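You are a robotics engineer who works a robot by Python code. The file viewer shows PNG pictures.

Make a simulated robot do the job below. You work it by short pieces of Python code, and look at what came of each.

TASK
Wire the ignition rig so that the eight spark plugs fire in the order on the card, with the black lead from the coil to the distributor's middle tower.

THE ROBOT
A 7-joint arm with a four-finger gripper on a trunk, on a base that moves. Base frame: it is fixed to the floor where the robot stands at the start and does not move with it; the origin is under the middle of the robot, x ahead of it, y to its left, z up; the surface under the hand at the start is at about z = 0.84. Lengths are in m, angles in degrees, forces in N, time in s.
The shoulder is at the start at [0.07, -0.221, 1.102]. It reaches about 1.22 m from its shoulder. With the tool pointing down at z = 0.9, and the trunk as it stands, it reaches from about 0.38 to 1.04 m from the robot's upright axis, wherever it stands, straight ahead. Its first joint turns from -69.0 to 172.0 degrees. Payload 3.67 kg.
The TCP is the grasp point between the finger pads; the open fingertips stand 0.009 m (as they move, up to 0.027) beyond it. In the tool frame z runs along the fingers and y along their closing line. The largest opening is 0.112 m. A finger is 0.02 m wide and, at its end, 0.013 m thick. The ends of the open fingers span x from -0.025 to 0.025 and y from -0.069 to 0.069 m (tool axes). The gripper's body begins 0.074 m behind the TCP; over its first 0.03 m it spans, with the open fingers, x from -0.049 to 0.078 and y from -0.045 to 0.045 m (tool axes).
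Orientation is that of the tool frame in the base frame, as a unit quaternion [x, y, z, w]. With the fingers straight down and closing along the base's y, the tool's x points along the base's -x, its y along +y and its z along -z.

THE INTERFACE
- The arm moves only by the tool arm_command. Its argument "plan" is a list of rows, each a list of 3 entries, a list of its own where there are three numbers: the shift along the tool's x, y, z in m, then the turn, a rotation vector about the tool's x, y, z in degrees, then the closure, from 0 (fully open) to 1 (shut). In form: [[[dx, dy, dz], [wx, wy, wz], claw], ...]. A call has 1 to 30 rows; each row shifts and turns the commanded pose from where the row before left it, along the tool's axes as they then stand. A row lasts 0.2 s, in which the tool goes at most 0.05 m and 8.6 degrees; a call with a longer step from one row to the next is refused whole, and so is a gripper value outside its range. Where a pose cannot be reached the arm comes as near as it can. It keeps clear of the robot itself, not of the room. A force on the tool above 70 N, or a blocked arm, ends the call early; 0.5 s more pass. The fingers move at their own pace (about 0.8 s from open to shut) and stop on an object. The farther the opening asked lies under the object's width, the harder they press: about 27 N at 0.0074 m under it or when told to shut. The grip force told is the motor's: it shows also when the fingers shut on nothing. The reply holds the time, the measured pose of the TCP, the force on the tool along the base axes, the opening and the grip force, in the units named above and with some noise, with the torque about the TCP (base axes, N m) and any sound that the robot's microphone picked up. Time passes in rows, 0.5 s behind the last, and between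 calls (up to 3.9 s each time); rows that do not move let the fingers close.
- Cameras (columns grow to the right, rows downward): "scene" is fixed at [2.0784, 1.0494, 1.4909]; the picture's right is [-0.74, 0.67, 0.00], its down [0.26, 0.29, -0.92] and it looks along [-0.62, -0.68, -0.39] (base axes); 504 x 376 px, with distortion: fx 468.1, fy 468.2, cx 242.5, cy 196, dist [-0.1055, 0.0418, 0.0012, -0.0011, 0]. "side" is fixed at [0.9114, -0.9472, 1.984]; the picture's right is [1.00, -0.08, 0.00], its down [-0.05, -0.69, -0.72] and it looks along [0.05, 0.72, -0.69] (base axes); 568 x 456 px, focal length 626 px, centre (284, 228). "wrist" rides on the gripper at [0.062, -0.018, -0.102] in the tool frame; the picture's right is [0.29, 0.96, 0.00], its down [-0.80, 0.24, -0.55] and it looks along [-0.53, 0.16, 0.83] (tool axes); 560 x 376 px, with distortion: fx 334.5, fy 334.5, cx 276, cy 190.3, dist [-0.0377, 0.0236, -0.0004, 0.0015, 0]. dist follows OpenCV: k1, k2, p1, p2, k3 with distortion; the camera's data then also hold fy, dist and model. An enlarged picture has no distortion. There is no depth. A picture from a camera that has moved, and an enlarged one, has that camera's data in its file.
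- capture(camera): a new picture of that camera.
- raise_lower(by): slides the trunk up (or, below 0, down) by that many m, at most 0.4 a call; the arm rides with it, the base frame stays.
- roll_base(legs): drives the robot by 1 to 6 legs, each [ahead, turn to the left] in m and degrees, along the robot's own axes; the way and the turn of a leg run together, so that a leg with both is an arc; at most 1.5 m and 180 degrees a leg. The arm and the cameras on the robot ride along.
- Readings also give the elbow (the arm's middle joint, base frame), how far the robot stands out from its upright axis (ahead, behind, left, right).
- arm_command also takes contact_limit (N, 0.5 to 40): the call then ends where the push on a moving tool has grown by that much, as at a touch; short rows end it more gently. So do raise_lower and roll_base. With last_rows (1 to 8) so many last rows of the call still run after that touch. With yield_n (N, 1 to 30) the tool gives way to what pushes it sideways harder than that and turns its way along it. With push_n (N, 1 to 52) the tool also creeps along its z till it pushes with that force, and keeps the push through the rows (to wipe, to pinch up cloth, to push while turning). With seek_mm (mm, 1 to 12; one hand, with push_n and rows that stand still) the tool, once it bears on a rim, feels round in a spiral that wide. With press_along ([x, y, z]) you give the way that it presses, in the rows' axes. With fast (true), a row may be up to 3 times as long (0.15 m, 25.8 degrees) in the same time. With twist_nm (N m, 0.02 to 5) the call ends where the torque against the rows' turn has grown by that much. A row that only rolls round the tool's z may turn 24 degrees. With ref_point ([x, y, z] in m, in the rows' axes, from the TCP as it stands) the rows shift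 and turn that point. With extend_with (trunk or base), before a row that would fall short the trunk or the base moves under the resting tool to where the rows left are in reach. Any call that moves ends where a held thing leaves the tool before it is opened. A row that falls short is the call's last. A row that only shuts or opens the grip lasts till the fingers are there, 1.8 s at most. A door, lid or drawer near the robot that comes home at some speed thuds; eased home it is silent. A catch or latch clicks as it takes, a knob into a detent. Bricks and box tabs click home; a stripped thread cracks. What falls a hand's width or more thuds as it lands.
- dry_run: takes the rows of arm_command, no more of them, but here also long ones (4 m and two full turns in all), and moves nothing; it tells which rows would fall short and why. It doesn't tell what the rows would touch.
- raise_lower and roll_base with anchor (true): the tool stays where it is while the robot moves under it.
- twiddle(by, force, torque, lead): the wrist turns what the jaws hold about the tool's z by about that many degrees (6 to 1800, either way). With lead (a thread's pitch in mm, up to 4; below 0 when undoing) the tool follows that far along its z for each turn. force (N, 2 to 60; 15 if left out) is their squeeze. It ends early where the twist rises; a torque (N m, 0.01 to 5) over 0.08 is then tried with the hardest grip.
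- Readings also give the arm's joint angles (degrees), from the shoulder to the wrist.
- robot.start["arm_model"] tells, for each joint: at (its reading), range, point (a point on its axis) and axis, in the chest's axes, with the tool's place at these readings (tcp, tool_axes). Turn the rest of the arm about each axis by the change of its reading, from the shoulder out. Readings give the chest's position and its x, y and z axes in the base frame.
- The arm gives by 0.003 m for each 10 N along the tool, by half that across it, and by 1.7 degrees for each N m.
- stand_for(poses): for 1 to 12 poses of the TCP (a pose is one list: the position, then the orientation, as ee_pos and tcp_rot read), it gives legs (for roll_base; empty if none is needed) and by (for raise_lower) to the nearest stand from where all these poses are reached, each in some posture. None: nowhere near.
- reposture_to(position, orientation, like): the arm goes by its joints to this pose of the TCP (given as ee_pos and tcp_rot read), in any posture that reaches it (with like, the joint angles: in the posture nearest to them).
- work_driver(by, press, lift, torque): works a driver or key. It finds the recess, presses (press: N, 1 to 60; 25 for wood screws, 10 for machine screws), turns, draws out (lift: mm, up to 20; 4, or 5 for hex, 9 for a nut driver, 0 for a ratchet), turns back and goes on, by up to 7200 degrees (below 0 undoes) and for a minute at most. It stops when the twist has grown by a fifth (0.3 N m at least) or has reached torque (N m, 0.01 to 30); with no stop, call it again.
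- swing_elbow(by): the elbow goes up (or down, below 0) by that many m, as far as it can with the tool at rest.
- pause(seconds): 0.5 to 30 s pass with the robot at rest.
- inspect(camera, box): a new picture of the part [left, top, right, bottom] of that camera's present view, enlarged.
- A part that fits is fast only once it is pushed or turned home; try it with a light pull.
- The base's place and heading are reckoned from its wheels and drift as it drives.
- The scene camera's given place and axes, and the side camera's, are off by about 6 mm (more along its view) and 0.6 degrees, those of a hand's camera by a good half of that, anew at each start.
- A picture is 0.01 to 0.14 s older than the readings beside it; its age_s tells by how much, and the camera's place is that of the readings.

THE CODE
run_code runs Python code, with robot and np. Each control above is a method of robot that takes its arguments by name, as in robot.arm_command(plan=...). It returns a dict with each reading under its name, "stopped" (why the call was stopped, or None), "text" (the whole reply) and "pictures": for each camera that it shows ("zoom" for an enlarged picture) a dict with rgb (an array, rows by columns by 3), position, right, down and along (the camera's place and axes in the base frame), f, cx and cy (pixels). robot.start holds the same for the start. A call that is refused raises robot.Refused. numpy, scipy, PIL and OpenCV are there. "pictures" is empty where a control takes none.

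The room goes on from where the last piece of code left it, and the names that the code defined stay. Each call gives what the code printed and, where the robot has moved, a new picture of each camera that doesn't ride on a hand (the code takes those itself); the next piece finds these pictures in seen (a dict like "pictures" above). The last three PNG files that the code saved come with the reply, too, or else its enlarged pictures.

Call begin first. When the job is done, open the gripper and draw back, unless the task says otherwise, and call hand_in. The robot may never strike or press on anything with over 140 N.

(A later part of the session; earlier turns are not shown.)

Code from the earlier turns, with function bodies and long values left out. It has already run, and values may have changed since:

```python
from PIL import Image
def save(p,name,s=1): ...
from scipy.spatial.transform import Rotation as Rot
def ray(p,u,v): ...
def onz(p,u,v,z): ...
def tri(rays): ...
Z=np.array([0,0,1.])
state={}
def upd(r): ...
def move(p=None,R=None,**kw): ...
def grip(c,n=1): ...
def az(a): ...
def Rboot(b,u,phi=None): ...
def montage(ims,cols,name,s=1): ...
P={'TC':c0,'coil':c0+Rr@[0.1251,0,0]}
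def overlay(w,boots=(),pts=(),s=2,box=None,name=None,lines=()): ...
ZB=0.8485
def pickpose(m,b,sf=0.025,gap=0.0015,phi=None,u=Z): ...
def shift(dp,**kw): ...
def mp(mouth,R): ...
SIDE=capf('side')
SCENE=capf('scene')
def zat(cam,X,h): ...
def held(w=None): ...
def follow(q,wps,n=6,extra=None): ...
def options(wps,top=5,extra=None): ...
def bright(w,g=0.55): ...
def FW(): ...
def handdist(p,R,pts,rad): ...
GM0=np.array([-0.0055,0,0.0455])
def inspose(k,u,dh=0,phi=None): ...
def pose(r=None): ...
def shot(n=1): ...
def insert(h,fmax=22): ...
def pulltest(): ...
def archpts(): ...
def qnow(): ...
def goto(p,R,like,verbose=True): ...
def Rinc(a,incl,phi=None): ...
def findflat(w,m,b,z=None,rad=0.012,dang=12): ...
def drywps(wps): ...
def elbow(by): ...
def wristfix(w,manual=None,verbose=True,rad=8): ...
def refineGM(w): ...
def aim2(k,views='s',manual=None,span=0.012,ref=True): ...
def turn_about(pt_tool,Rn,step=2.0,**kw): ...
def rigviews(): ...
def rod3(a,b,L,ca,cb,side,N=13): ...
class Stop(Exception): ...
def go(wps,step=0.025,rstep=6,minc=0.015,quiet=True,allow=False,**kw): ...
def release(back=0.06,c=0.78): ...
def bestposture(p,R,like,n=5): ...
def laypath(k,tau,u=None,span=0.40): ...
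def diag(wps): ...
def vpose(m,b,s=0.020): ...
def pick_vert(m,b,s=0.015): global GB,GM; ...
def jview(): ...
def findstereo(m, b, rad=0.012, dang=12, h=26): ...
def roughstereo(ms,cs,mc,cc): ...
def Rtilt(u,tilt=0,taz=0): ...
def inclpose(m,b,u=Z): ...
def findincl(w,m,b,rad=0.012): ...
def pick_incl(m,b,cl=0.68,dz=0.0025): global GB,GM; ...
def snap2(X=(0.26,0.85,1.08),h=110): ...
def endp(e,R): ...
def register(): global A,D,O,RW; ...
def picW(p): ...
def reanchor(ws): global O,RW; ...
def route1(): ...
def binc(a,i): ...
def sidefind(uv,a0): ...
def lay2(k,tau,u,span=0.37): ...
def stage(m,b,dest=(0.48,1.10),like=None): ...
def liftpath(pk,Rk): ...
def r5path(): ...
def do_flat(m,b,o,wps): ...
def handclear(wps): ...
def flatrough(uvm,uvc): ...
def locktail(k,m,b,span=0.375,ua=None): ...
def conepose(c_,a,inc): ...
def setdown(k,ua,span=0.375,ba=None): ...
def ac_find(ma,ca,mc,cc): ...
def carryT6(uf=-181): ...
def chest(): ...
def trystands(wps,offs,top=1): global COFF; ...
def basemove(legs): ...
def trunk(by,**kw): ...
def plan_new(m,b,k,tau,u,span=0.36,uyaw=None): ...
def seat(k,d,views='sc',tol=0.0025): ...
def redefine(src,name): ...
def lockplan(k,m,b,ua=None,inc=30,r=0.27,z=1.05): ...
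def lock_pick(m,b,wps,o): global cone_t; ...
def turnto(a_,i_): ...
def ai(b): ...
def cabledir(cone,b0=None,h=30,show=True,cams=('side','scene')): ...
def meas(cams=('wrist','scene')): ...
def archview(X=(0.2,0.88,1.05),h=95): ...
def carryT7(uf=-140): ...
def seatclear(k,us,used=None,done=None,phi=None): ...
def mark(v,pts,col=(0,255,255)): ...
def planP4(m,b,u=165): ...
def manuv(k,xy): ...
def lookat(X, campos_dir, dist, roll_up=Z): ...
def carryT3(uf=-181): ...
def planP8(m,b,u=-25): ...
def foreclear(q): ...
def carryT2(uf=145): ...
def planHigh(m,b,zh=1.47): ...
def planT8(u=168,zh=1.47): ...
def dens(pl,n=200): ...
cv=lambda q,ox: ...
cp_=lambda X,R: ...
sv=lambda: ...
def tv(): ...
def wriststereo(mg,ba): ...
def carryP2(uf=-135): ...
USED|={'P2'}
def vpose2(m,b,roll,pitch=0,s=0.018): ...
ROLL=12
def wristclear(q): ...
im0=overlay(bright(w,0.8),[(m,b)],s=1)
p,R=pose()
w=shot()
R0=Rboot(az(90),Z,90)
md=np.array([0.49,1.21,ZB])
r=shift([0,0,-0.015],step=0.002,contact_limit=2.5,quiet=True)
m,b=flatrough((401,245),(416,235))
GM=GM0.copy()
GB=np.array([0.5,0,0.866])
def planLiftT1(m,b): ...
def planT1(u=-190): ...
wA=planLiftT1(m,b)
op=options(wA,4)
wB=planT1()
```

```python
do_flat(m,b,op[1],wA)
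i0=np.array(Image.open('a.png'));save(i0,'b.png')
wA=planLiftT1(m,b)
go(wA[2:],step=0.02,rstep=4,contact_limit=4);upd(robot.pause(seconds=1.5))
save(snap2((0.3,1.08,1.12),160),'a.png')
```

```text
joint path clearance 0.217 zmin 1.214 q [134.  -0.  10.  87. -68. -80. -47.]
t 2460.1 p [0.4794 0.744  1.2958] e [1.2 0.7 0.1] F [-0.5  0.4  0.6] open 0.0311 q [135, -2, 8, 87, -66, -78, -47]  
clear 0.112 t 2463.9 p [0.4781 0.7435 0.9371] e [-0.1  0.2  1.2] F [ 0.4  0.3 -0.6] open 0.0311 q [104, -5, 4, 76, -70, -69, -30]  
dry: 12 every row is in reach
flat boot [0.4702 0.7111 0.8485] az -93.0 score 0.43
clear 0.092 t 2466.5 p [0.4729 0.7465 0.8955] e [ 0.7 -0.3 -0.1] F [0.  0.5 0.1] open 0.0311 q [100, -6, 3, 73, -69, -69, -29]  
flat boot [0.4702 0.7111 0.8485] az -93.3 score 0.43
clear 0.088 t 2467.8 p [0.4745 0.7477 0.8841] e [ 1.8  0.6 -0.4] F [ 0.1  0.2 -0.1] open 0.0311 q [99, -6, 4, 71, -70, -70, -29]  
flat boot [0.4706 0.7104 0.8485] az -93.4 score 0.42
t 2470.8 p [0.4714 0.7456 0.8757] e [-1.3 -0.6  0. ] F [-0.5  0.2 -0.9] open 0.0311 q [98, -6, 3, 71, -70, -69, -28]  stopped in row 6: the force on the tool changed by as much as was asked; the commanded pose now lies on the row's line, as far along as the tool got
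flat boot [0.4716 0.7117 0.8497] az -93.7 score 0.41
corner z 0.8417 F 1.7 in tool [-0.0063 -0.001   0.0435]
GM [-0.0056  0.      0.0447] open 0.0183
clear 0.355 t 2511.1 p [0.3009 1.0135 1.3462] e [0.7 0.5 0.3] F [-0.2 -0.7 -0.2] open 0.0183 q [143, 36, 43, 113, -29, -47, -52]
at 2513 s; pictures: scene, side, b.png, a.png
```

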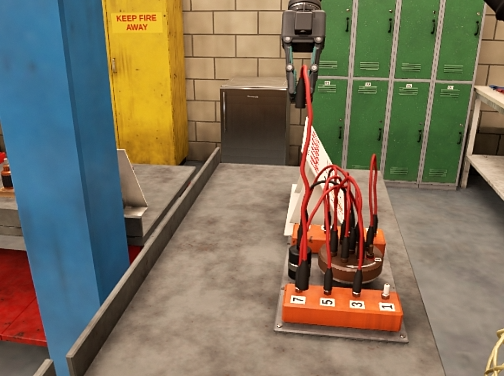

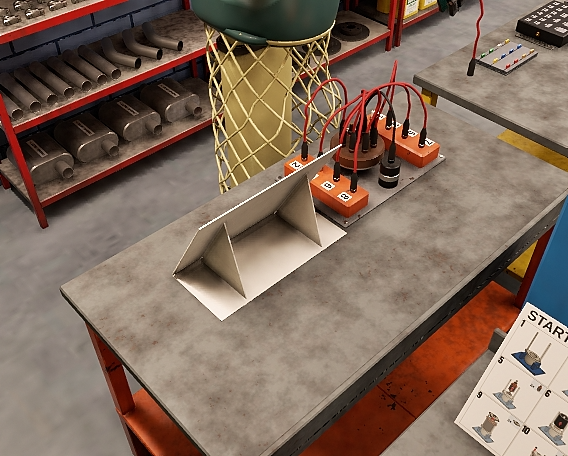

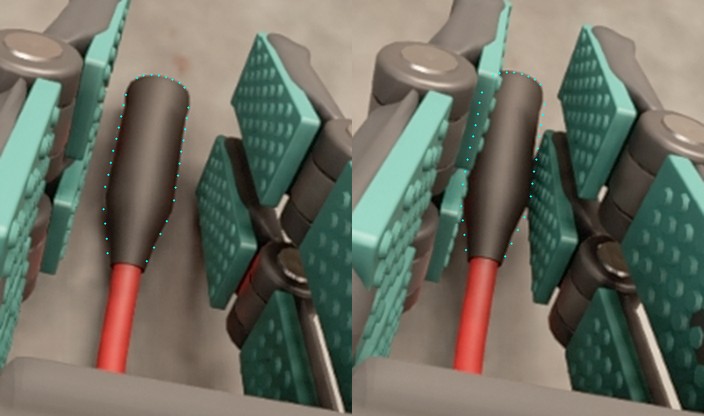

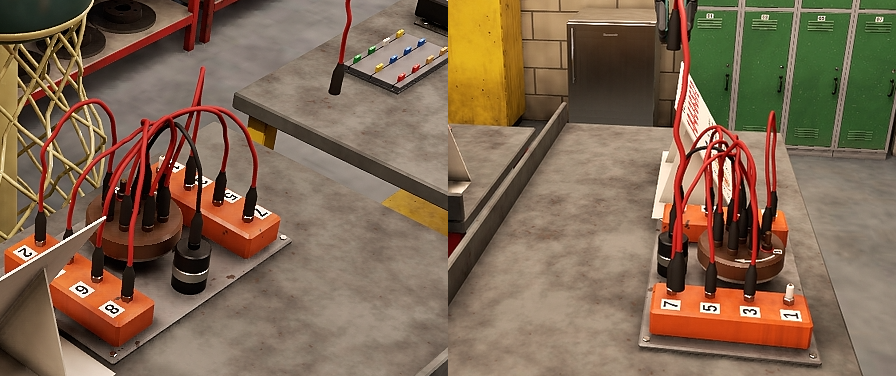

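```python
tl,e=tri([ray(SIDE,470,75),ray(SCENE,302,290)]);print(tl,e,tl-held()[0]);off=tl-held()[0]
assert tl[1]>1.15
basemove([[-0.25,0]]);upd(robot.pause(seconds=2))
wB=planT1();f=follow(qnow(),wB);print(f[:2]);print(np.array(f[2]).astype(int));print(drywps(wB))
```

```text
[0.2816 1.2344 1.0462] [0.0011068239414186672, 0.0011068239414186566] [-0.0185  0.1942 -0.2639]
None [-0.607  1.077  1.359]
t 2515.1 p [0.0425 1.0212 1.3453] e [0. 0. 0.] F [ 0.7  0.5 -0.1] open 0.0183 q [143, 36, 43, 113, -29, -47, -52]  
(np.float64(0.11417351825458726), np.float64(12.933920638501519))
[[142  35  43 113 -29 -46 -52]
 [138  33  37 118 -34 -32 -47]
 [132  28  31 120 -38 -18 -44]
 [136  14  16 127 -31   7 -25]
 [136  -6   7 131   6  25  -2]
 [134  -9   4 126  16  21   3]
 [133  -9   3 123  16  19   3]
 [127  -9   3 120  16  23   3]]
dry: 9 every row is in reach
True
at 2517 s; pictures: scene, side
```

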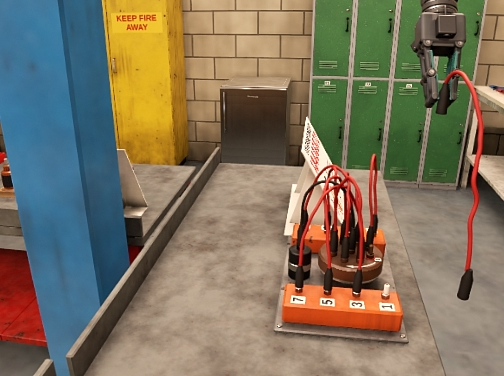

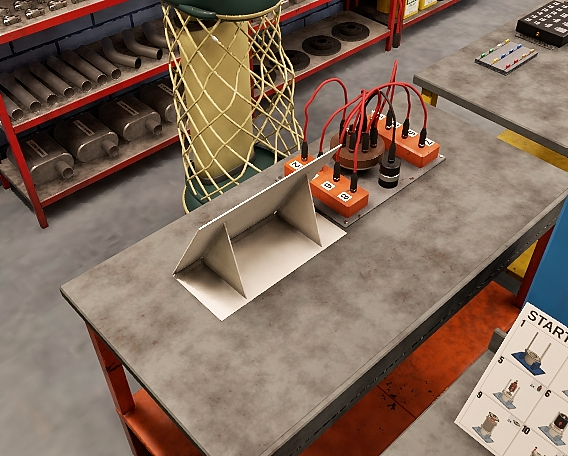

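```python
def planT1(u=-190):
    return [mp([0.055,1.045,1.2],Rtilt(-106)),mp([0.055,1.045,1.097],Rtilt(-106)),mp([0.05,1.01,1.045],Rtilt(-125)),mp([0.06,0.94,1.005],Rtilt(-175)),mp(P['T1']+az(165)*0.025+Z*0.035,Rtilt(u)),mp(P['T1']+Z*0.03,Rtilt(u)),inspose('T1',u)]
wB=planT1();handclear(wB);assert drywps(wB);ims=[]
go(wB[:1],step=0.02,rstep=4,contact_limit=4);upd(robot.pause(seconds=1.5))
go(wB[1:3],step=0.01,rstep=3,contact_limit=4);ims.append(snap2((0.1,1.08,0.97),120))
go(wB[3:5],step=0.008,rstep=3,contact_limit=3);ims.append(snap2((0.1,1.05,0.97),120))
save(np.vstack(ims),'b.png')
d=aim2('T1','c',span=0.008);print(d)
```

```text
hand to arches mm [114, 77, 76, 72, 22, 6, 6]
dry: 8 every row is in reach
clear 0.275 t 2525.8 p [0.051  1.0184 1.2357] e [ 2.8 -0.4 -0.1] F [-0.2  0.1 -0.1] open 0.0183 q [143, 29, 32, 120, -33, -26, -38]  
clear 0.166 t 2535.4 p [0.0359 0.9885 1.0804] e [ 1.2  0.6 -0.4] F [-0.5  0.  -1. ] open 0.0183 q [136, 16, 16, 126, -29, 5, -29]  
clear 0.157 t 2542.3 p [0.0716 0.9071 1.031 ] e [0.2 0.4 0.8] F [-0.6 -0.1 -0.7] open 0.0183 q [134, -9, 4, 126, 18, 21, 1]  
wrist fix mm [ 1.9 -2.3  2.4] {'T1': [-0.0, 0.0]}
in-hand shift along, side mm 0.4 -1.4 score 0.79
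wrist-only mm [-22.5   2.9  37.2] | joint [-20.3   2.9  35. ] adj [ 3.   0.  -0.5] score 0.51
[-0.0203  0.0029  0.035 ]
at 2544 s; pictures: scene, side, b.png, a.png
```

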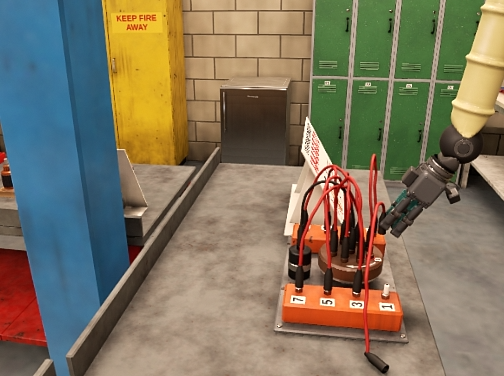

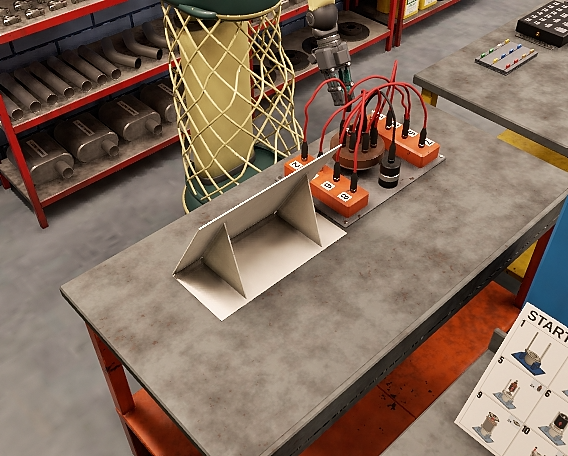

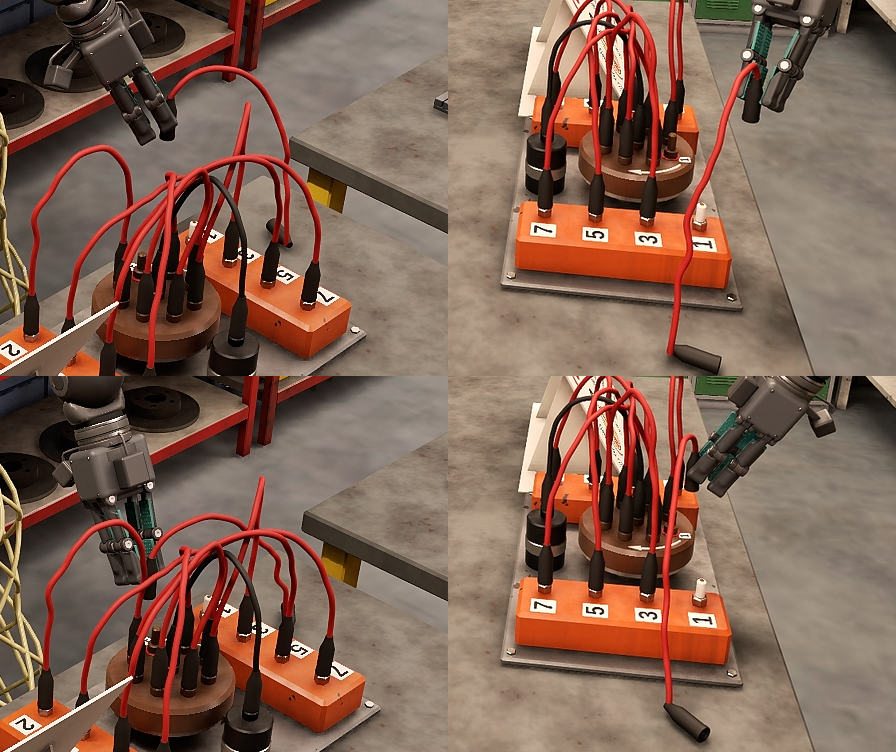

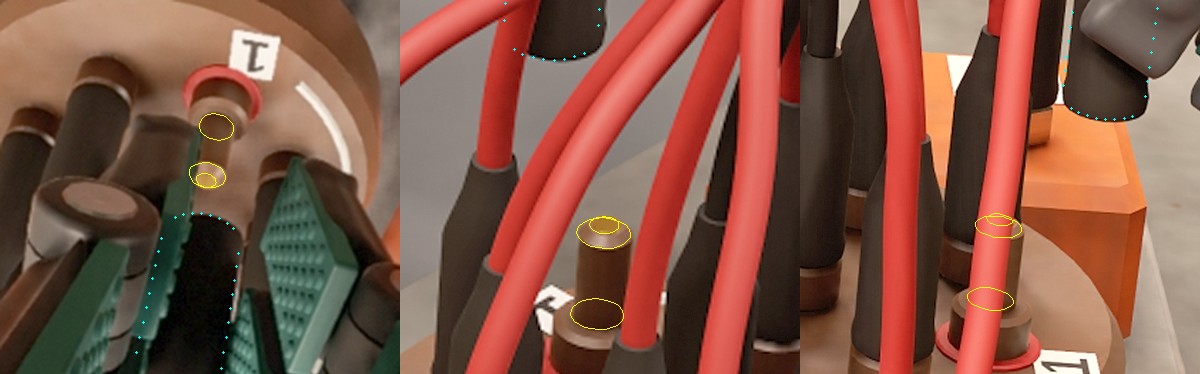

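```python
r=shift([-d[0],-d[1],-0.007],step=0.003,contact_limit=2.5,quiet=True);print(r['stopped'],FW())
d=aim2('T1','sc',span=0.006);print(d)
save(bright(state['aim'][0],0.7)['rgb'],'b.png')
```

```text
None [ 0.2964 -0.1102 -0.8   ]
wrist fix mm [ 1.7 -3.5  1.9] {'T1': [-0.0, 0.0]}
in-hand shift along, side mm 0.4 -1.2 score 1.0
wrist-only mm [-2.4 -1.  29.7] | joint [ 0.4 -0.5 26.5] adj [ 4.   0.5 -1. ] score 0.41
[ 0.0004 -0.0005  0.0265]
at 2551 s; pictures: scene, side, a.png, b.png
```

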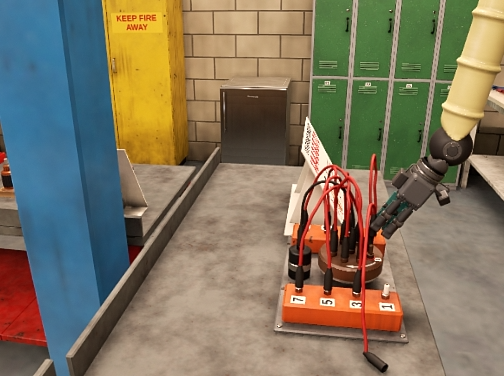

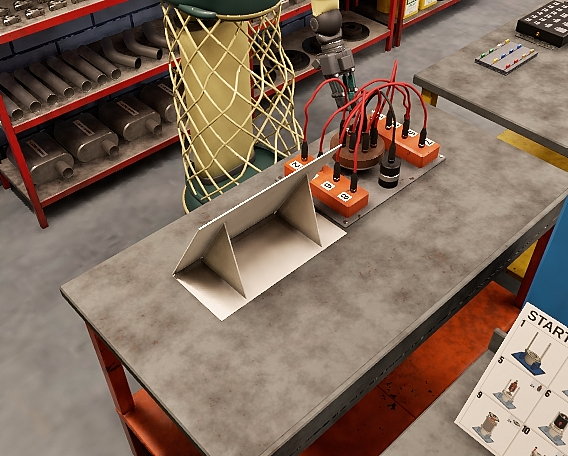

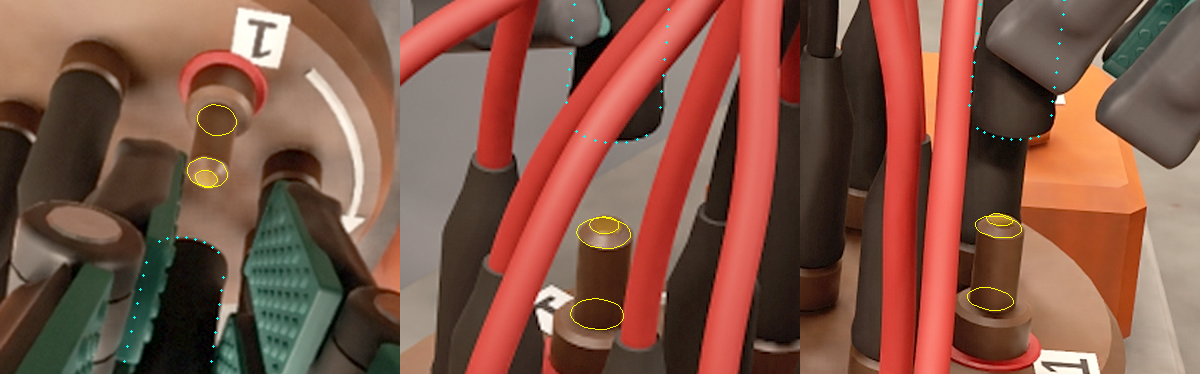

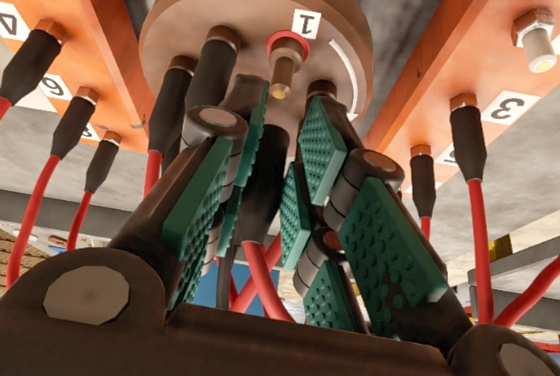

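```python
r=shift([-0.0002,0.0003,0.008-d[2]],step=0.003,contact_limit=2.5,quiet=True);print(r['stopped'],FW())
d=aim2('T1','sc',span=0.006);print(d)
if np.linalg.norm(d[:2])<0.0015 and not r['stopped']:
    shift([-d[0]*0.7,-d[1]*0.7,0],quiet=True)
    ok=insert(d[2])
    if ok: print('holds',pulltest())
    save(snap2(P['T1']+[0,0,0.02],40),'b.png')
```

```text
None [-0.4522  0.2357 -0.6   ]
no tips
in-hand shift along, side mm 0.6 -1.0 score 0.74
wrist-only mm [-2.6 -0.7 11. ] | joint [-0.9  1.   6.9] adj [ 3.5  1.5 -2.5] score 0.49
[-0.0009  0.001   0.0069]
entry mouth [0.1199 0.8986 0.9587] F [0.2 0.2 0.4] open 0.0183  
heard snap
6:-2,2,1 6:-1,1,0 8:-1,3,1 9:-1,3,2 10:-1,3,4 13:-4,3,3 16:-3,3,2 16:-4,3,4 17:-5,2,5 18:-5,2,8 20:-4,3,10 22:-4,3,9 23:-4,2,9 SNAP
pull [(-0.1, 4.8), (-0.0, 1.2), (-0.1, -5.0)]
holds True
at 2573 s; pictures: scene, side, a.png, b.png
```

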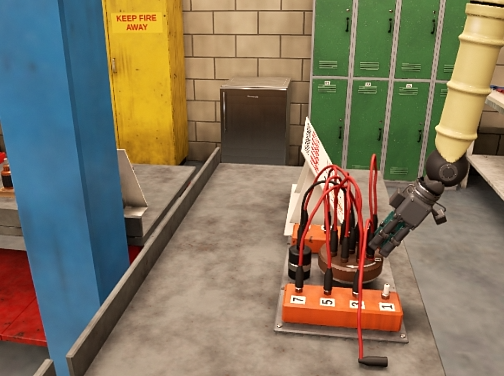

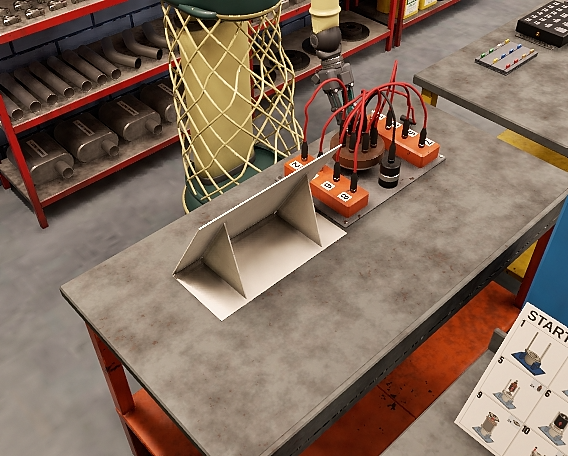

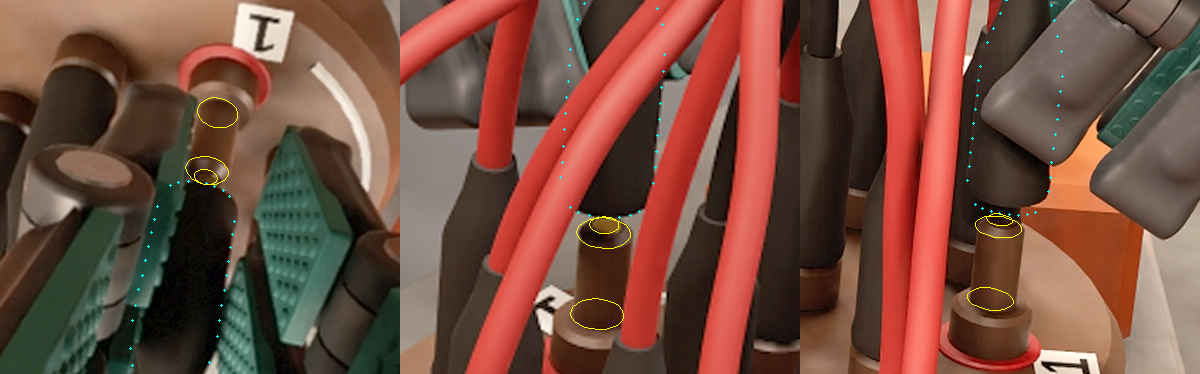

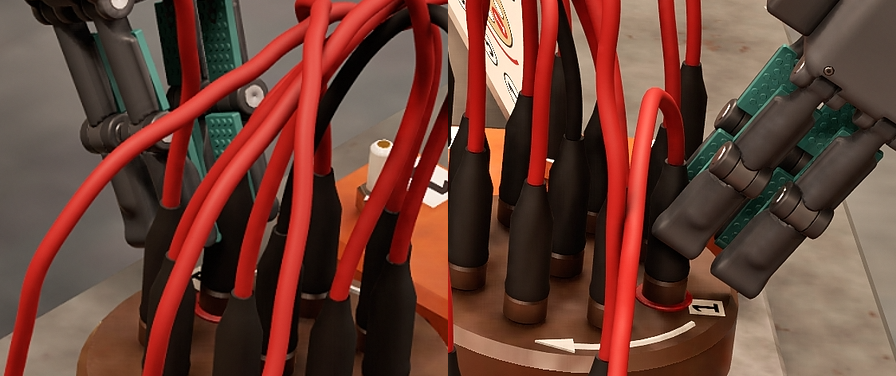

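```python
upd(robot.pause(seconds=0.5));F=FW();print(F);shift([F[0]*0.00015,F[1]*0.00015,0],quiet=True)
release(0.075,0.80);USED|={'T1'}
p,R=pose();wp=[(p+[-0.03,0.0,0.06],R),(p+[-0.03,0.02,0.24],R)]
assert drywps(wp);go(wp,step=0.012,contact_limit=3)
X=np.array([0.13,1.18,0.86]);a=zat('side',X,40);c=zat('scene',X,55);state['ac']=(a,c);montage([a['rgb'][40:416,32:536],c],2,'a.png')
save(snap2((0.13,1.03,0.98),110),'b.png')
```

```text
[-4.4914  2.0755  0.2   ]
open mouth [0.1188 0.8998 0.9385] F [-0.6  0.2 -0.4] open 0.0223  
back mouth [0.0824 0.9054 1.0042] F [-0.1  0.2  0.1] open 0.0223  
dry: 3 every row is in reach
clear 0.367 t 2590.8 p [0.0235 0.9306 1.2818] e [-1.1  0.5  1.3] F [-0.4  0.8  0.3] open 0.0223 q [167, -15, 6, 132, 21, -6, 2]
at 2591 s; pictures: scene, side, a.png, b.png
```

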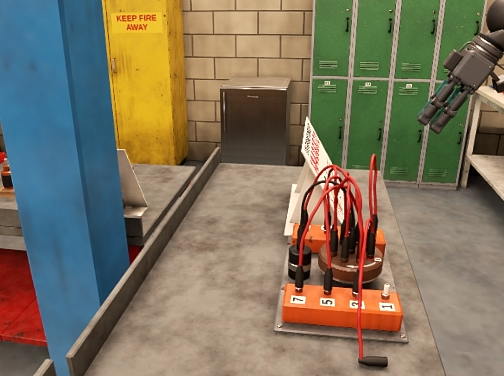

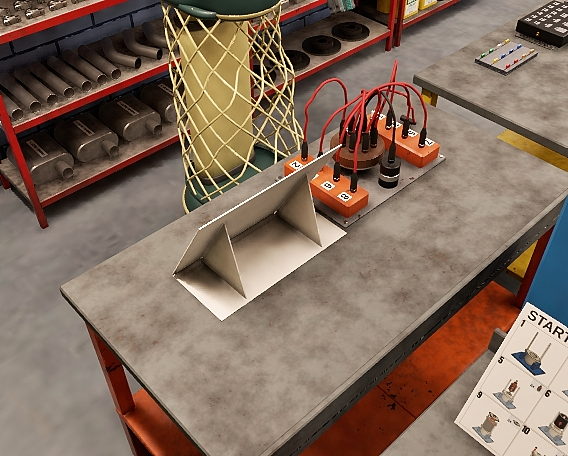

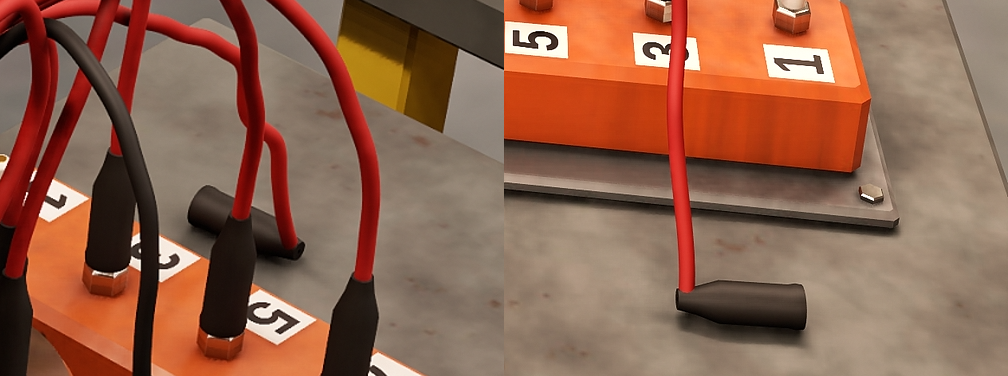

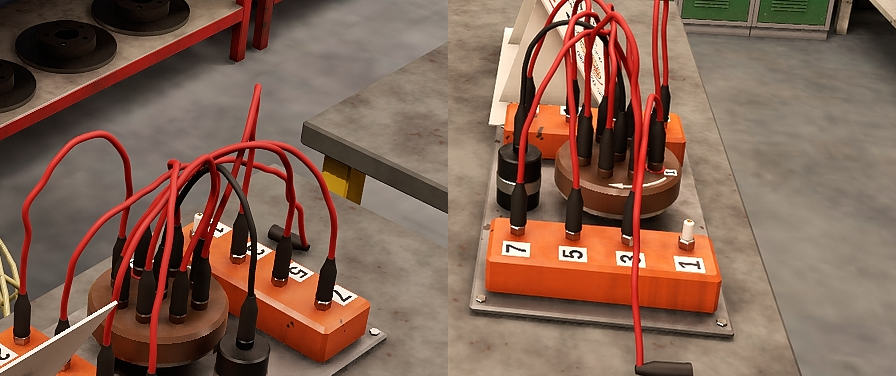

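```python
m,b=ac_find((200,207),(297,250),(803,306),(680,299))
a,c=state['ac']
Sd=dens([(u+32,v+40) for u,v in [(292,248),(282,210),(278,165),(270,135),(245,115),(238,65),(215,42),(160,22),(110,12)]])
CAB=[]
for q in [(687,290),(685,240),(680,190),(676,140),(678,90),(680,40),(680,2)]:
    ra=ray(c,q[0]-504,q[1]);best=min((tri([ra,ray(a,*u)]) for u in Sd),key=lambda t:t[1][0]);CAB.append(best[0]);print(q,best[0].round(3),round(best[1][0],4))
CAB=np.array(CAB)
```

```text
len 0.0539 [0.0007717033952077799, 0.000771703395207857] [0.0001060817809738156, 0.00010608178097389424]
stereo boot [0.1074 1.1688 0.846 ] az -176.8 incl 0.6 score 0.69
(687, 290) [0.158 1.17  0.851] 0.0
(685, 240) [0.16  1.159 0.87 ] 0.0001
(680, 190) [0.163 1.149 0.889] 0.0
(676, 140) [0.166 1.139 0.909] 0.0
(678, 90) [0.166 1.129 0.929] 0.0001
(680, 40) [0.165 1.112 0.944] 0.0001
(680, 2) [0.165 1.104 0.959] 0.0001
at 2591 s; pictures: a.png
```

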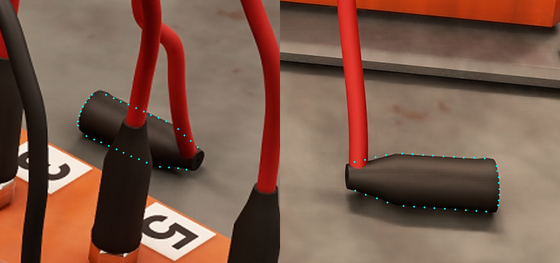

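```python
m[2]=ZB;b=az(ai(b)[0]);GM=GM0.copy();GB=np.array([0.5,0,0.866])
w2,ua=lockplan('T1',m,b,ua=94,r=0.27,z=1.07);w2[0]=(w2[2][0]+[0,0.02,0.38],w2[0][1])
op=options(w2,4);handclear(w2)
print([round(float(handdist(*vpose(m,b,s_),CAB[1:],0.0035)),4) for s_ in (0.015,0.012)])
```

```text
0.086 3 [139.  -5.  34.  91. -23. -53.  40.] -> [104.  -8.  38.  85. -61. -40. 158.]
0.089 3 [142. -10.  29.  91. -14. -51.  34.] -> [104.  -8.  38.  85. -61. -40. 158.]
0.09 3 [146. -20.  18.  91.   7. -51.  18.] -> [104.  -8.  38.  85. -61. -40. 158.]
0.078 3 [133.   2.  44.  91. -39. -59.  51.] -> [104.  -8.  38.  85. -61. -40. 158.]
hand to arches mm [120, 86, 86, 89, 133, 133, 123, 123, 137]
[0.005, 0.0071]
at 2591 s; pictures: none, as the robot has not moved
```

```python
print(np.array(op[0][3]).astype(int))
grip(0.70)
goto(*w2[0],op[0][2]);go([(w2[1][0]+[-0.004,0,0],w2[1][1])],step=0.015,contact_limit=3);assert drywps(w2[2:])
w=shot();m,b=findflat(w,m,b,ZB,rad=0.012);pick_vert(m,b,0.013);cone_t=GM-GB*0.052
c0=pose()[0]+pose()[1]@cone_t;a0=ai(b)[0]%360
go([conepose(c0+[-0.005,0,0.03],a0,0),conepose(c0+[-0.025,0.005,0.07],140,3),conepose([0.115,1.18,0.97],96,8),conepose(P['T1']*[1,1,0]+az(94)*0.27+Z*1.07,94,25)],step=0.01,rstep=3,contact_limit=3)
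cb=meas(('wrist','side'))
```

```text
[[116 -13  22  89 -29 -30  44]
 [110 -15  20  86 -30 -28  44]
 [122 -20  24  90 -27 -35 137]
 [124 -20  33  85 -47 -66 153]
 [123 -20  37  92 -67 -70 151]
 [114 -19  34  72 -45 -86 166]
 [121  -1  44  94 -55 -53 154]
 [104  -8  38  85 -61 -40 158]]
joint path clearance 0.111 zmin 1.235 q [139.  -5.  34.  91. -23. -53.  40.]
t 2594.0 p [0.1267 1.1892 1.2494] e [-0.6 -0.8  1.9] F [0.6 0.1 0.1] open 0.0337 q [139, -6, 34, 91, -22, -53, 40]  
clear 0.103 t 2607.2 p [0.1249 1.17   0.9279] e [1.3 0.  0.3] F [ 0.5 -0.   0.1] open 0.0337 q [116, -14, 22, 90, -28, -30, 43]  
dry: 12 every row is in reach
flat boot [0.1027 1.1679 0.8485] az -177.1 score 0.43
clear 0.093 t 2609.9 p [0.117  1.1685 0.888 ] e [1.1 0.  0.4] F [-0.1  0.1  0.6] open 0.0337 q [113, -16, 20, 89, -28, -27, 44]  
flat boot [0.1032 1.1674 0.8485] az -176.5 score 0.39
t 2612.7 p [0.1173 1.1684 0.8662] e [1.1 0.3 0. ] F [-1.1 -0.3  1.1] open 0.0337 q [111, -16, 19, 88, -28, -26, 43]  stopped in row 6: the force on the tool changed by as much as was asked; the commanded pose now lies on the row's line, as far along as the tool got
tip z 0.8392
open 0.0179
clear 0.277 t 2627.0 p [0.1006 1.2083 1.0721] e [0.2 0.2 1.1] F [-0.1  0.7 -0.4] open 0.0185 q [124, -18, 34, 87, -46, -62, 152]  
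wrist fit 0.97; side fit 0.44; cable -> boot dir az 123.4 incl 27.9 kink 26.4
at 2628 s; pictures: scene, side, a.png
```

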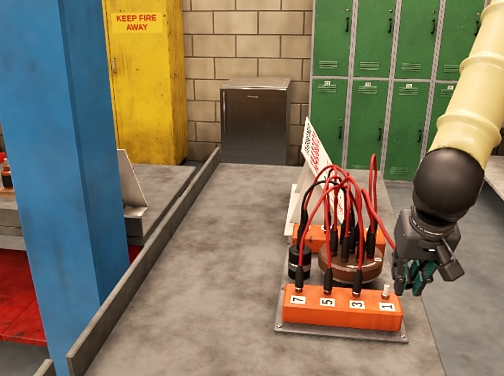

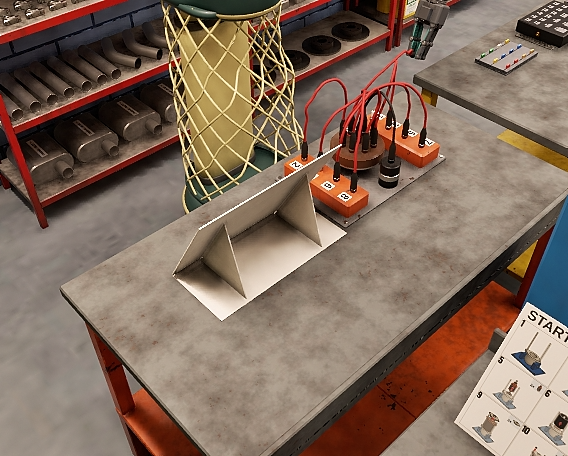

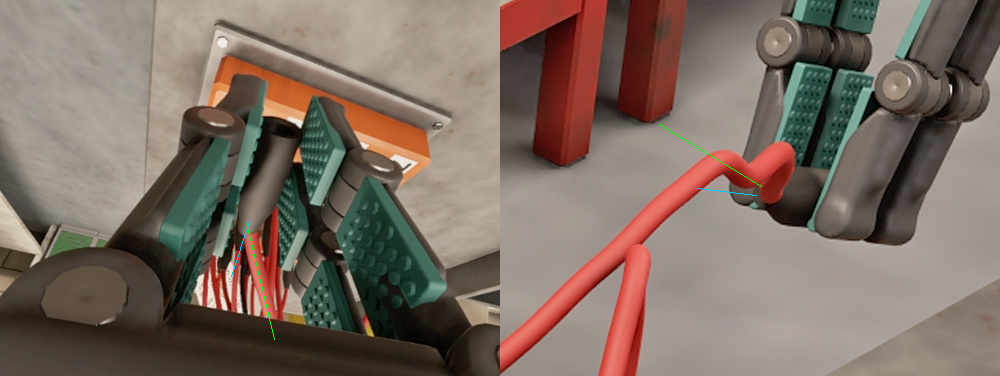

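```python
hm,hb=held();cone=hm-hb*0.052;w=shot();a=zat('side',cone,30)
n1=np.cross(ray(w,248+2,228)[1],ray(w,272+2,330)[1])
n2=np.cross(ray(a,770-500+34,196+40)[1],ray(a,786-500+34,155+40)[1])
dd=np.cross(n1,n2);dd/=np.linalg.norm(dd);dd*=np.sign(dd@hb);print(ai(dd),np.degrees(np.arccos(dd@hb)))
for t in ((125,35),(130,40),(130,45)):
    R=Rinc(*t,90);f=follow(qnow(),[(cone-R@cone_t,R)]);print(t,None if f is None else (f[:2],f[2]))
```

```text
(np.float64(125.28094369530373), np.float64(32.09595134024013)) 28.25857872055938
(125, 35) ((np.float64(0.2846581307516674), np.float64(3.0)), [array([127., -20.,  36.,  98., -69., -58., 146.])])
(130, 40) ((np.float64(0.2875259849910951), np.float64(3.0)), [array([126., -20.,  37., 100., -77., -61., 149.])])
(130, 45) ((np.float64(0.2869872968032051), np.float64(3.0)), [array([124., -20.,  38.,  99., -82., -68., 152.])])
at 2629 s; pictures: scene, side, 2917_zoom.png
```

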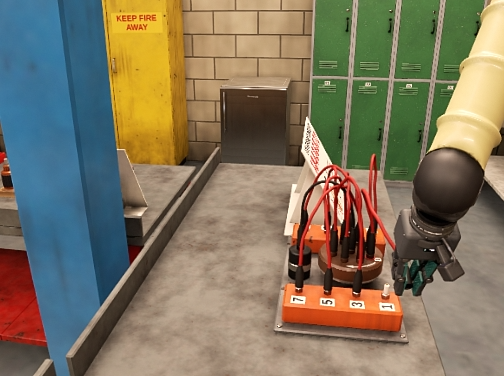

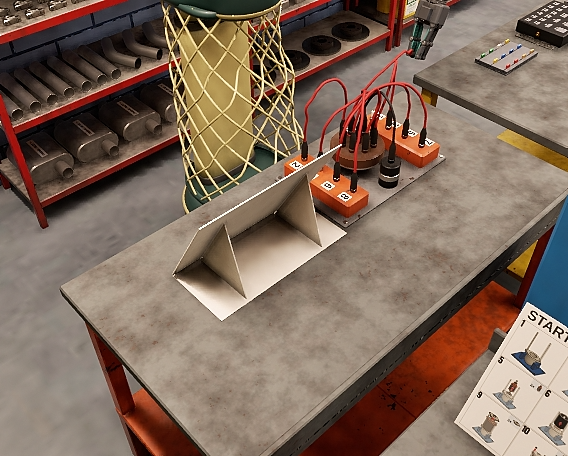

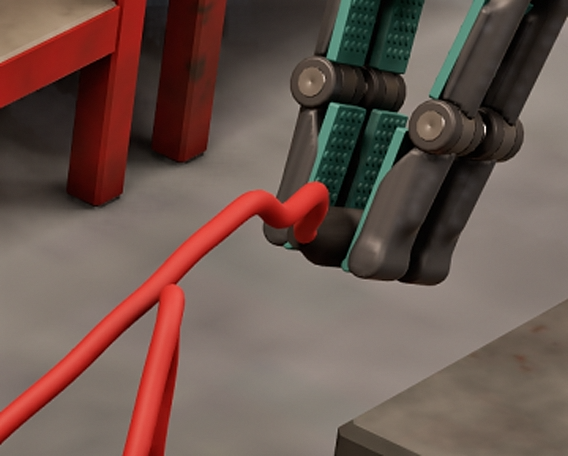

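```python
ims=[]
def jv():
    upd(robot.pause(seconds=0.7));hm,hb=held();cone=hm-hb*0.052
    return np.hstack([bright(shot(),0.8)['rgb'][:,80:480],zat('side',cone,30)['rgb'][40:416,84:484],zat('scene',cone,60)['rgb'][:,52:452]])
turnto(126,42);ims.append(jv())
turnto(100,12);ims.append(jv())
save(np.vstack(ims),'a.png')
```

```text
at 2639 s; pictures: scene, side, a.png
```

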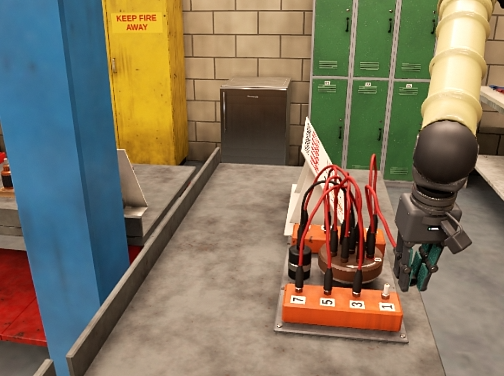

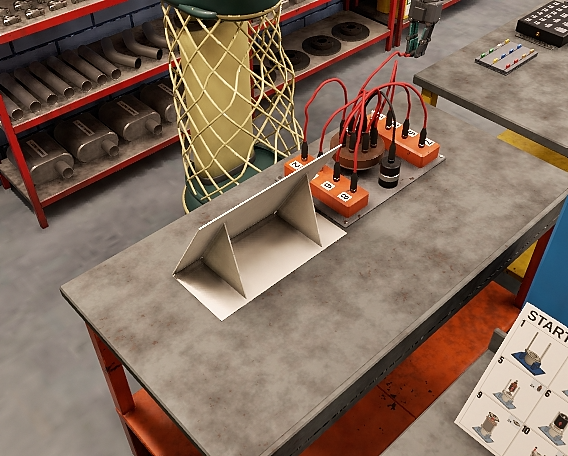

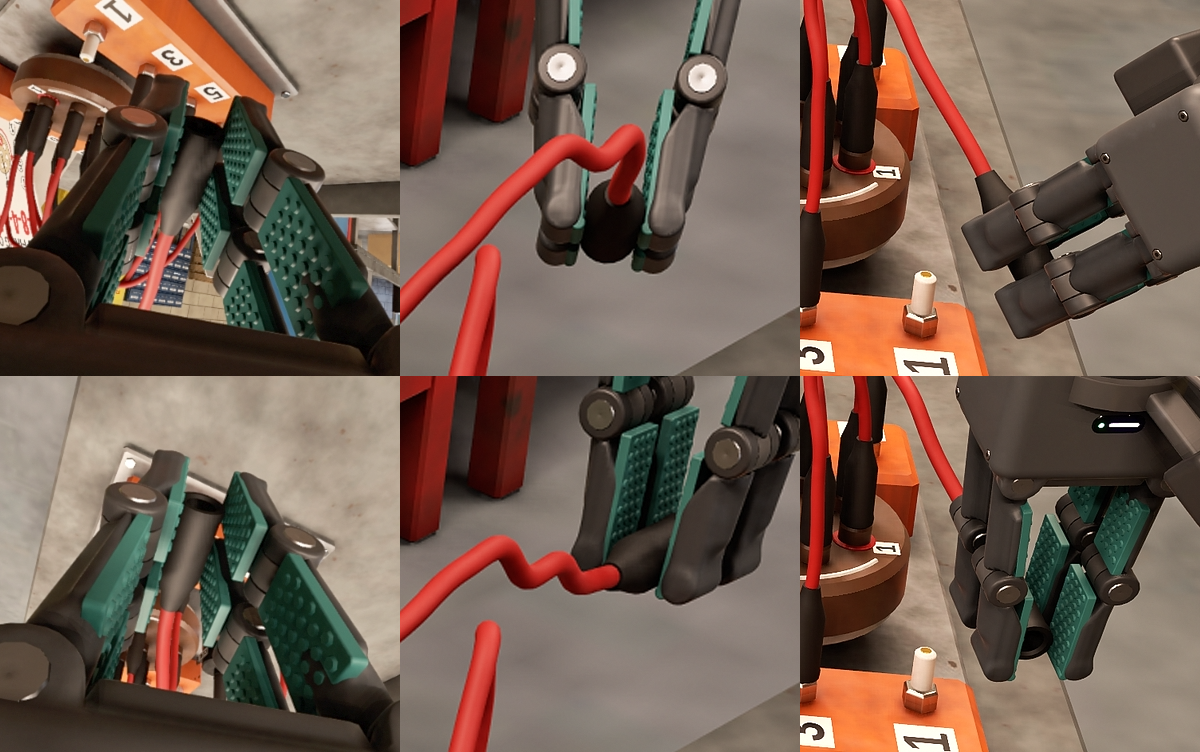

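```python
print('bench end',onz(SIDE,450,113,0.84).round(3),onz(SIDE,520,155,0.84).round(3))
mg,T=setdown('T1',90,0.345,106)
```

```text
bench end [0.198 1.312 0.84 ] [0.482 1.273 0.84 ]
clear 0.099 t 2649.2 p [0.126  1.2268 0.8805] e [ 0.2 -0.9 -0. ] F [ 0.1  0.7 -0.4] open 0.0179 q [97, 0, 48, 82, -74, -50, 147]  
t 2651.4 p [0.1252 1.2277 0.8686] e [-0.6 -0.   0. ] F [0.4 0.  0.9] open 0.0179 q [96, 0, 48, 81, -75, -50, 147]  stopped in row 9: the force on the tool changed by as much as was asked; the commanded pose now lies on the row's line, as far along as the tool got
clear 0.117 t 2656.6 p [0.1255 1.2279 0.9201] e [-0.2  0.1  0.4] F [ 0.3  0.4 -0.3] open 0.0296 q [100, 1, 50, 84, -72, -52, 147]  
clear 0.161 t 2657.9 p [0.1259 1.2281 0.9986] e [ 0.1  0.2 -0.9] F [0.1 0.4 0.4] open 0.0296 q [105, 3, 53, 88, -70, -56, 146]
at 2659 s; pictures: scene, side, a.png
```

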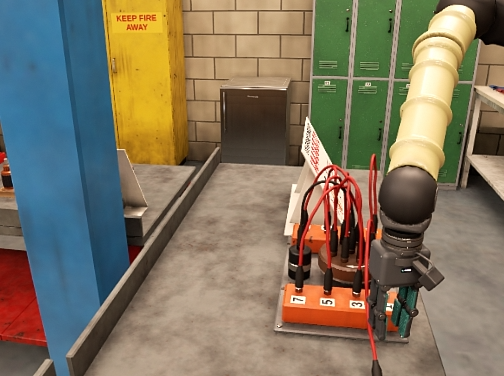

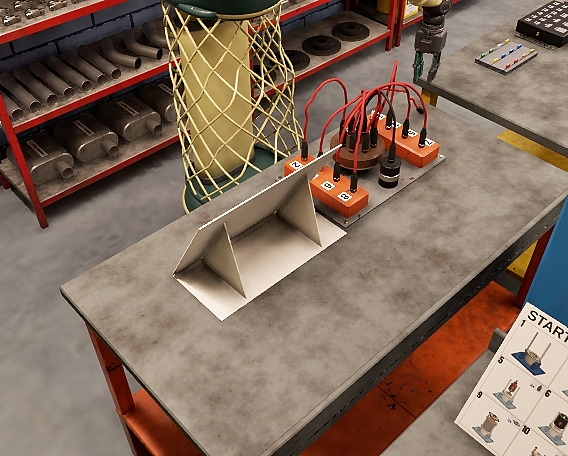

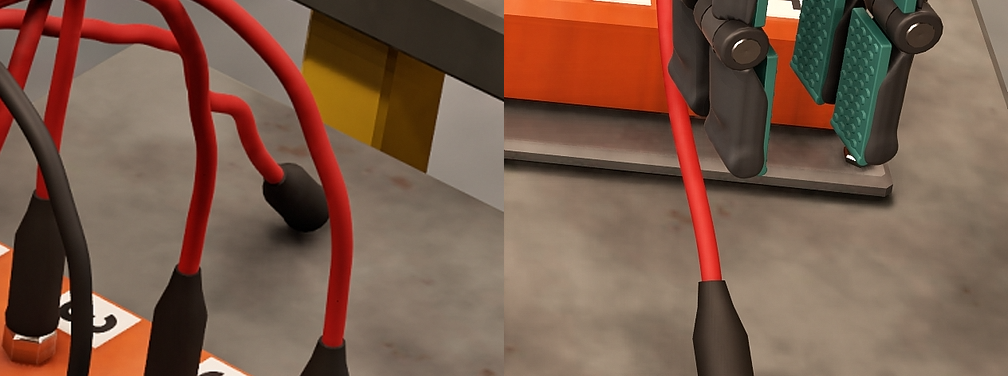

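```python
p,R=pose();Rb=Rot.from_rotvec(az(106)*np.radians(35)).as_matrix()@R;print(Rb[:,2],follow(qnow(),[(p+[0.06,0.05,-0.04],Rb)]))
m,b=wriststereo(mg,106)
i0=np.array(Image.open('a.png'));save(i0,'b.png')
ms,bs=findstereo(m-[0,0,0.0025],b,rad=0.008,dang=8)
```

```text
[-0.5512 -0.157  -0.8195] (np.float64(0.12908400500385958), np.float64(6.225416624354967), [array([  84.,  -17.,   56.,   29.,  -49., -102.,  115.])])
clear 0.172 t 2662.6 p [0.1144 1.2706 0.9696] e [ 0.8 -0.4  0.1] F [ 0.3  0.2 -1. ] open 0.0618 q [103, -1, 52, 85, -70, -55, 148]  
clear 0.13 t 2666.1 p [0.1693 1.288  0.9501] e [-1.2  0.4 -0.4] F [ 0.7 -0.1  0.1] open 0.0618 q [84, -16, 57, 33, -49, -100, 118]  
clear 0.19 t 2670.5 p [0.112  1.2707 0.9998] e [-1.2 -0.2  0.2] F [-0.1 -0.4  0.2] open 0.0618 q [105, -1, 54, 86, -69, -56, 149]  
0.7252415275469741 [0.1267 1.2427 0.846 ] (np.float64(100.95970782170612), np.float64(42.384169408530994))
stereo boot [0.1303 1.2469 0.8443] az 101.0 incl 42.2 score 0.53
at 2670 s; pictures: scene, side, b.png, a.png
```

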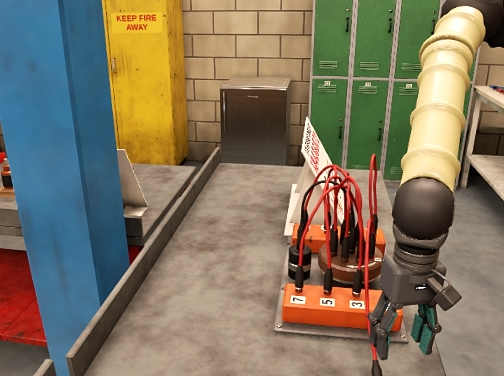

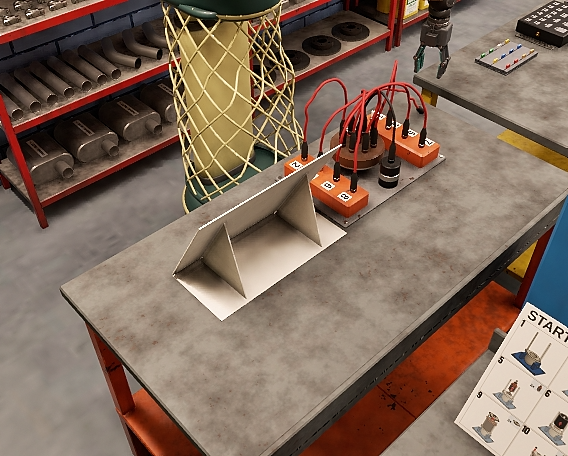

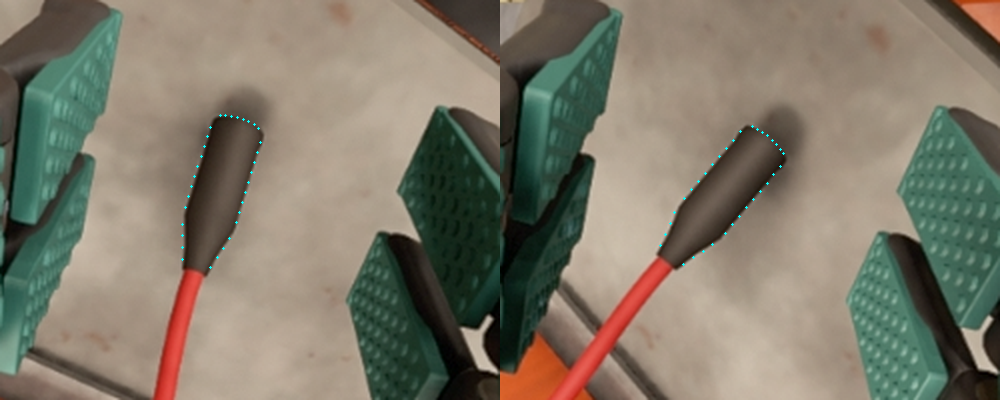

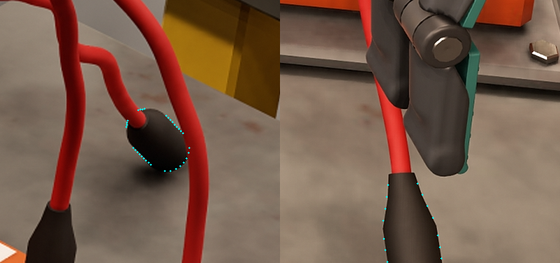

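```python
m[2]=0.8445;GM=GM0.copy();GB=np.array([0.5,0,0.866])
pk,Rk=inclpose(m+[0,0,0.0025],b)
def carryP1(uf=140):
    return [mp([0.118,1.21,0.94],Rinc(103,55)),mp([0.10,1.125,0.99],Rtilt(118,15,100)),mp([0.096,1.055,0.985],Rtilt(uf-5,4,100)),mp(P['P1']+Z*0.032,Rtilt(uf)),inspose('P1',uf)]
w3=[(pk-0.06*Rk[:,2]+[0,0.02,0.05],Rk),(pk-0.06*Rk[:,2],Rk),(pk,Rk)]+carryP1()
f=follow(qnow(),w3);print(f[:2]);print(np.array(f[2]).astype(int));ok=drywps(w3);handclear(w3)
if ok:
    grip(0.68);go(w3[:1],step=0.012,rstep=3,contact_limit=3)
    w=pick_incl(m,b)
```

```text
(np.float64(0.046344171689093536), np.float64(20.670044036138677))
[[ 100   11   59   89  -66  -47  143]
 [  97   12   56   88  -68  -44  142]
 [  93    9   55   85  -70  -41  142]
 [ 105    7   53   91  -70  -51  148]
 [ 117    3   45  103  -82  -56  151]
 [ 121    3   38  112  -96  -55  147]
 [ 120    2   34  113 -101  -54  147]
 [ 115    1   32  111 -106  -54  150]]
dry: 8 every row is in reach
hand to arches mm [116, 89, 89, 89, 93, 50, 38, 38]
clear 0.105 t 2673.1 p [0.1321 1.2357 0.9978] e [ 0.2 -0.6 -0.3] F [-0.  -0.2 -0.4] open 0.0357 q [101, 11, 58, 89, -65, -46, 143]  
clear 0.073 t 2674.2 p [0.1322 1.2186 0.9608] e [0.3 1.8 0.5] F [-0.3 -0.2  0.7] open 0.0357 q [99, 12, 56, 89, -66, -44, 142]  
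incl boot [0.1266 1.2441 0.847 ] az 100.9 score 0.44
clear 0.056 t 2676.9 p [0.13   1.2273 0.9193] e [ 0.3 -0.6 -0.4] F [-0.2  0.4  0.8] open 0.0357 q [96, 10, 55, 86, -68, -42, 142]  
incl boot [0.1264 1.2439 0.847 ] az 100.9 score 0.44
clear 0.05 t 2678.6 p [0.1288 1.233  0.9005] e [0.3 0.1 0.3] F [-0.3  0.4  0.2] open 0.0357 q [94, 9, 54, 85, -68, -41, 142]  
incl boot [0.126  1.2433 0.847 ] az 101.0 score 0.41
clear 0.049 t 2680.0 p [0.1265 1.2349 0.8907] e [-1.2  0.2 -0.2] F [ 0.1 -0.1  0.7] open 0.0357 q [95, 9, 54, 85, -68, -41, 142]  
incl boot [0.1268 1.2439 0.847 ] az 101.0 score 0.41
GM [-0.0046  0.      0.0446] GB [0.5001 0.     0.8659] open 0.0198
in-hand shift along, side mm 0.4 -0.2 score 0.56
at 2683 s; pictures: scene, side, a.png
```

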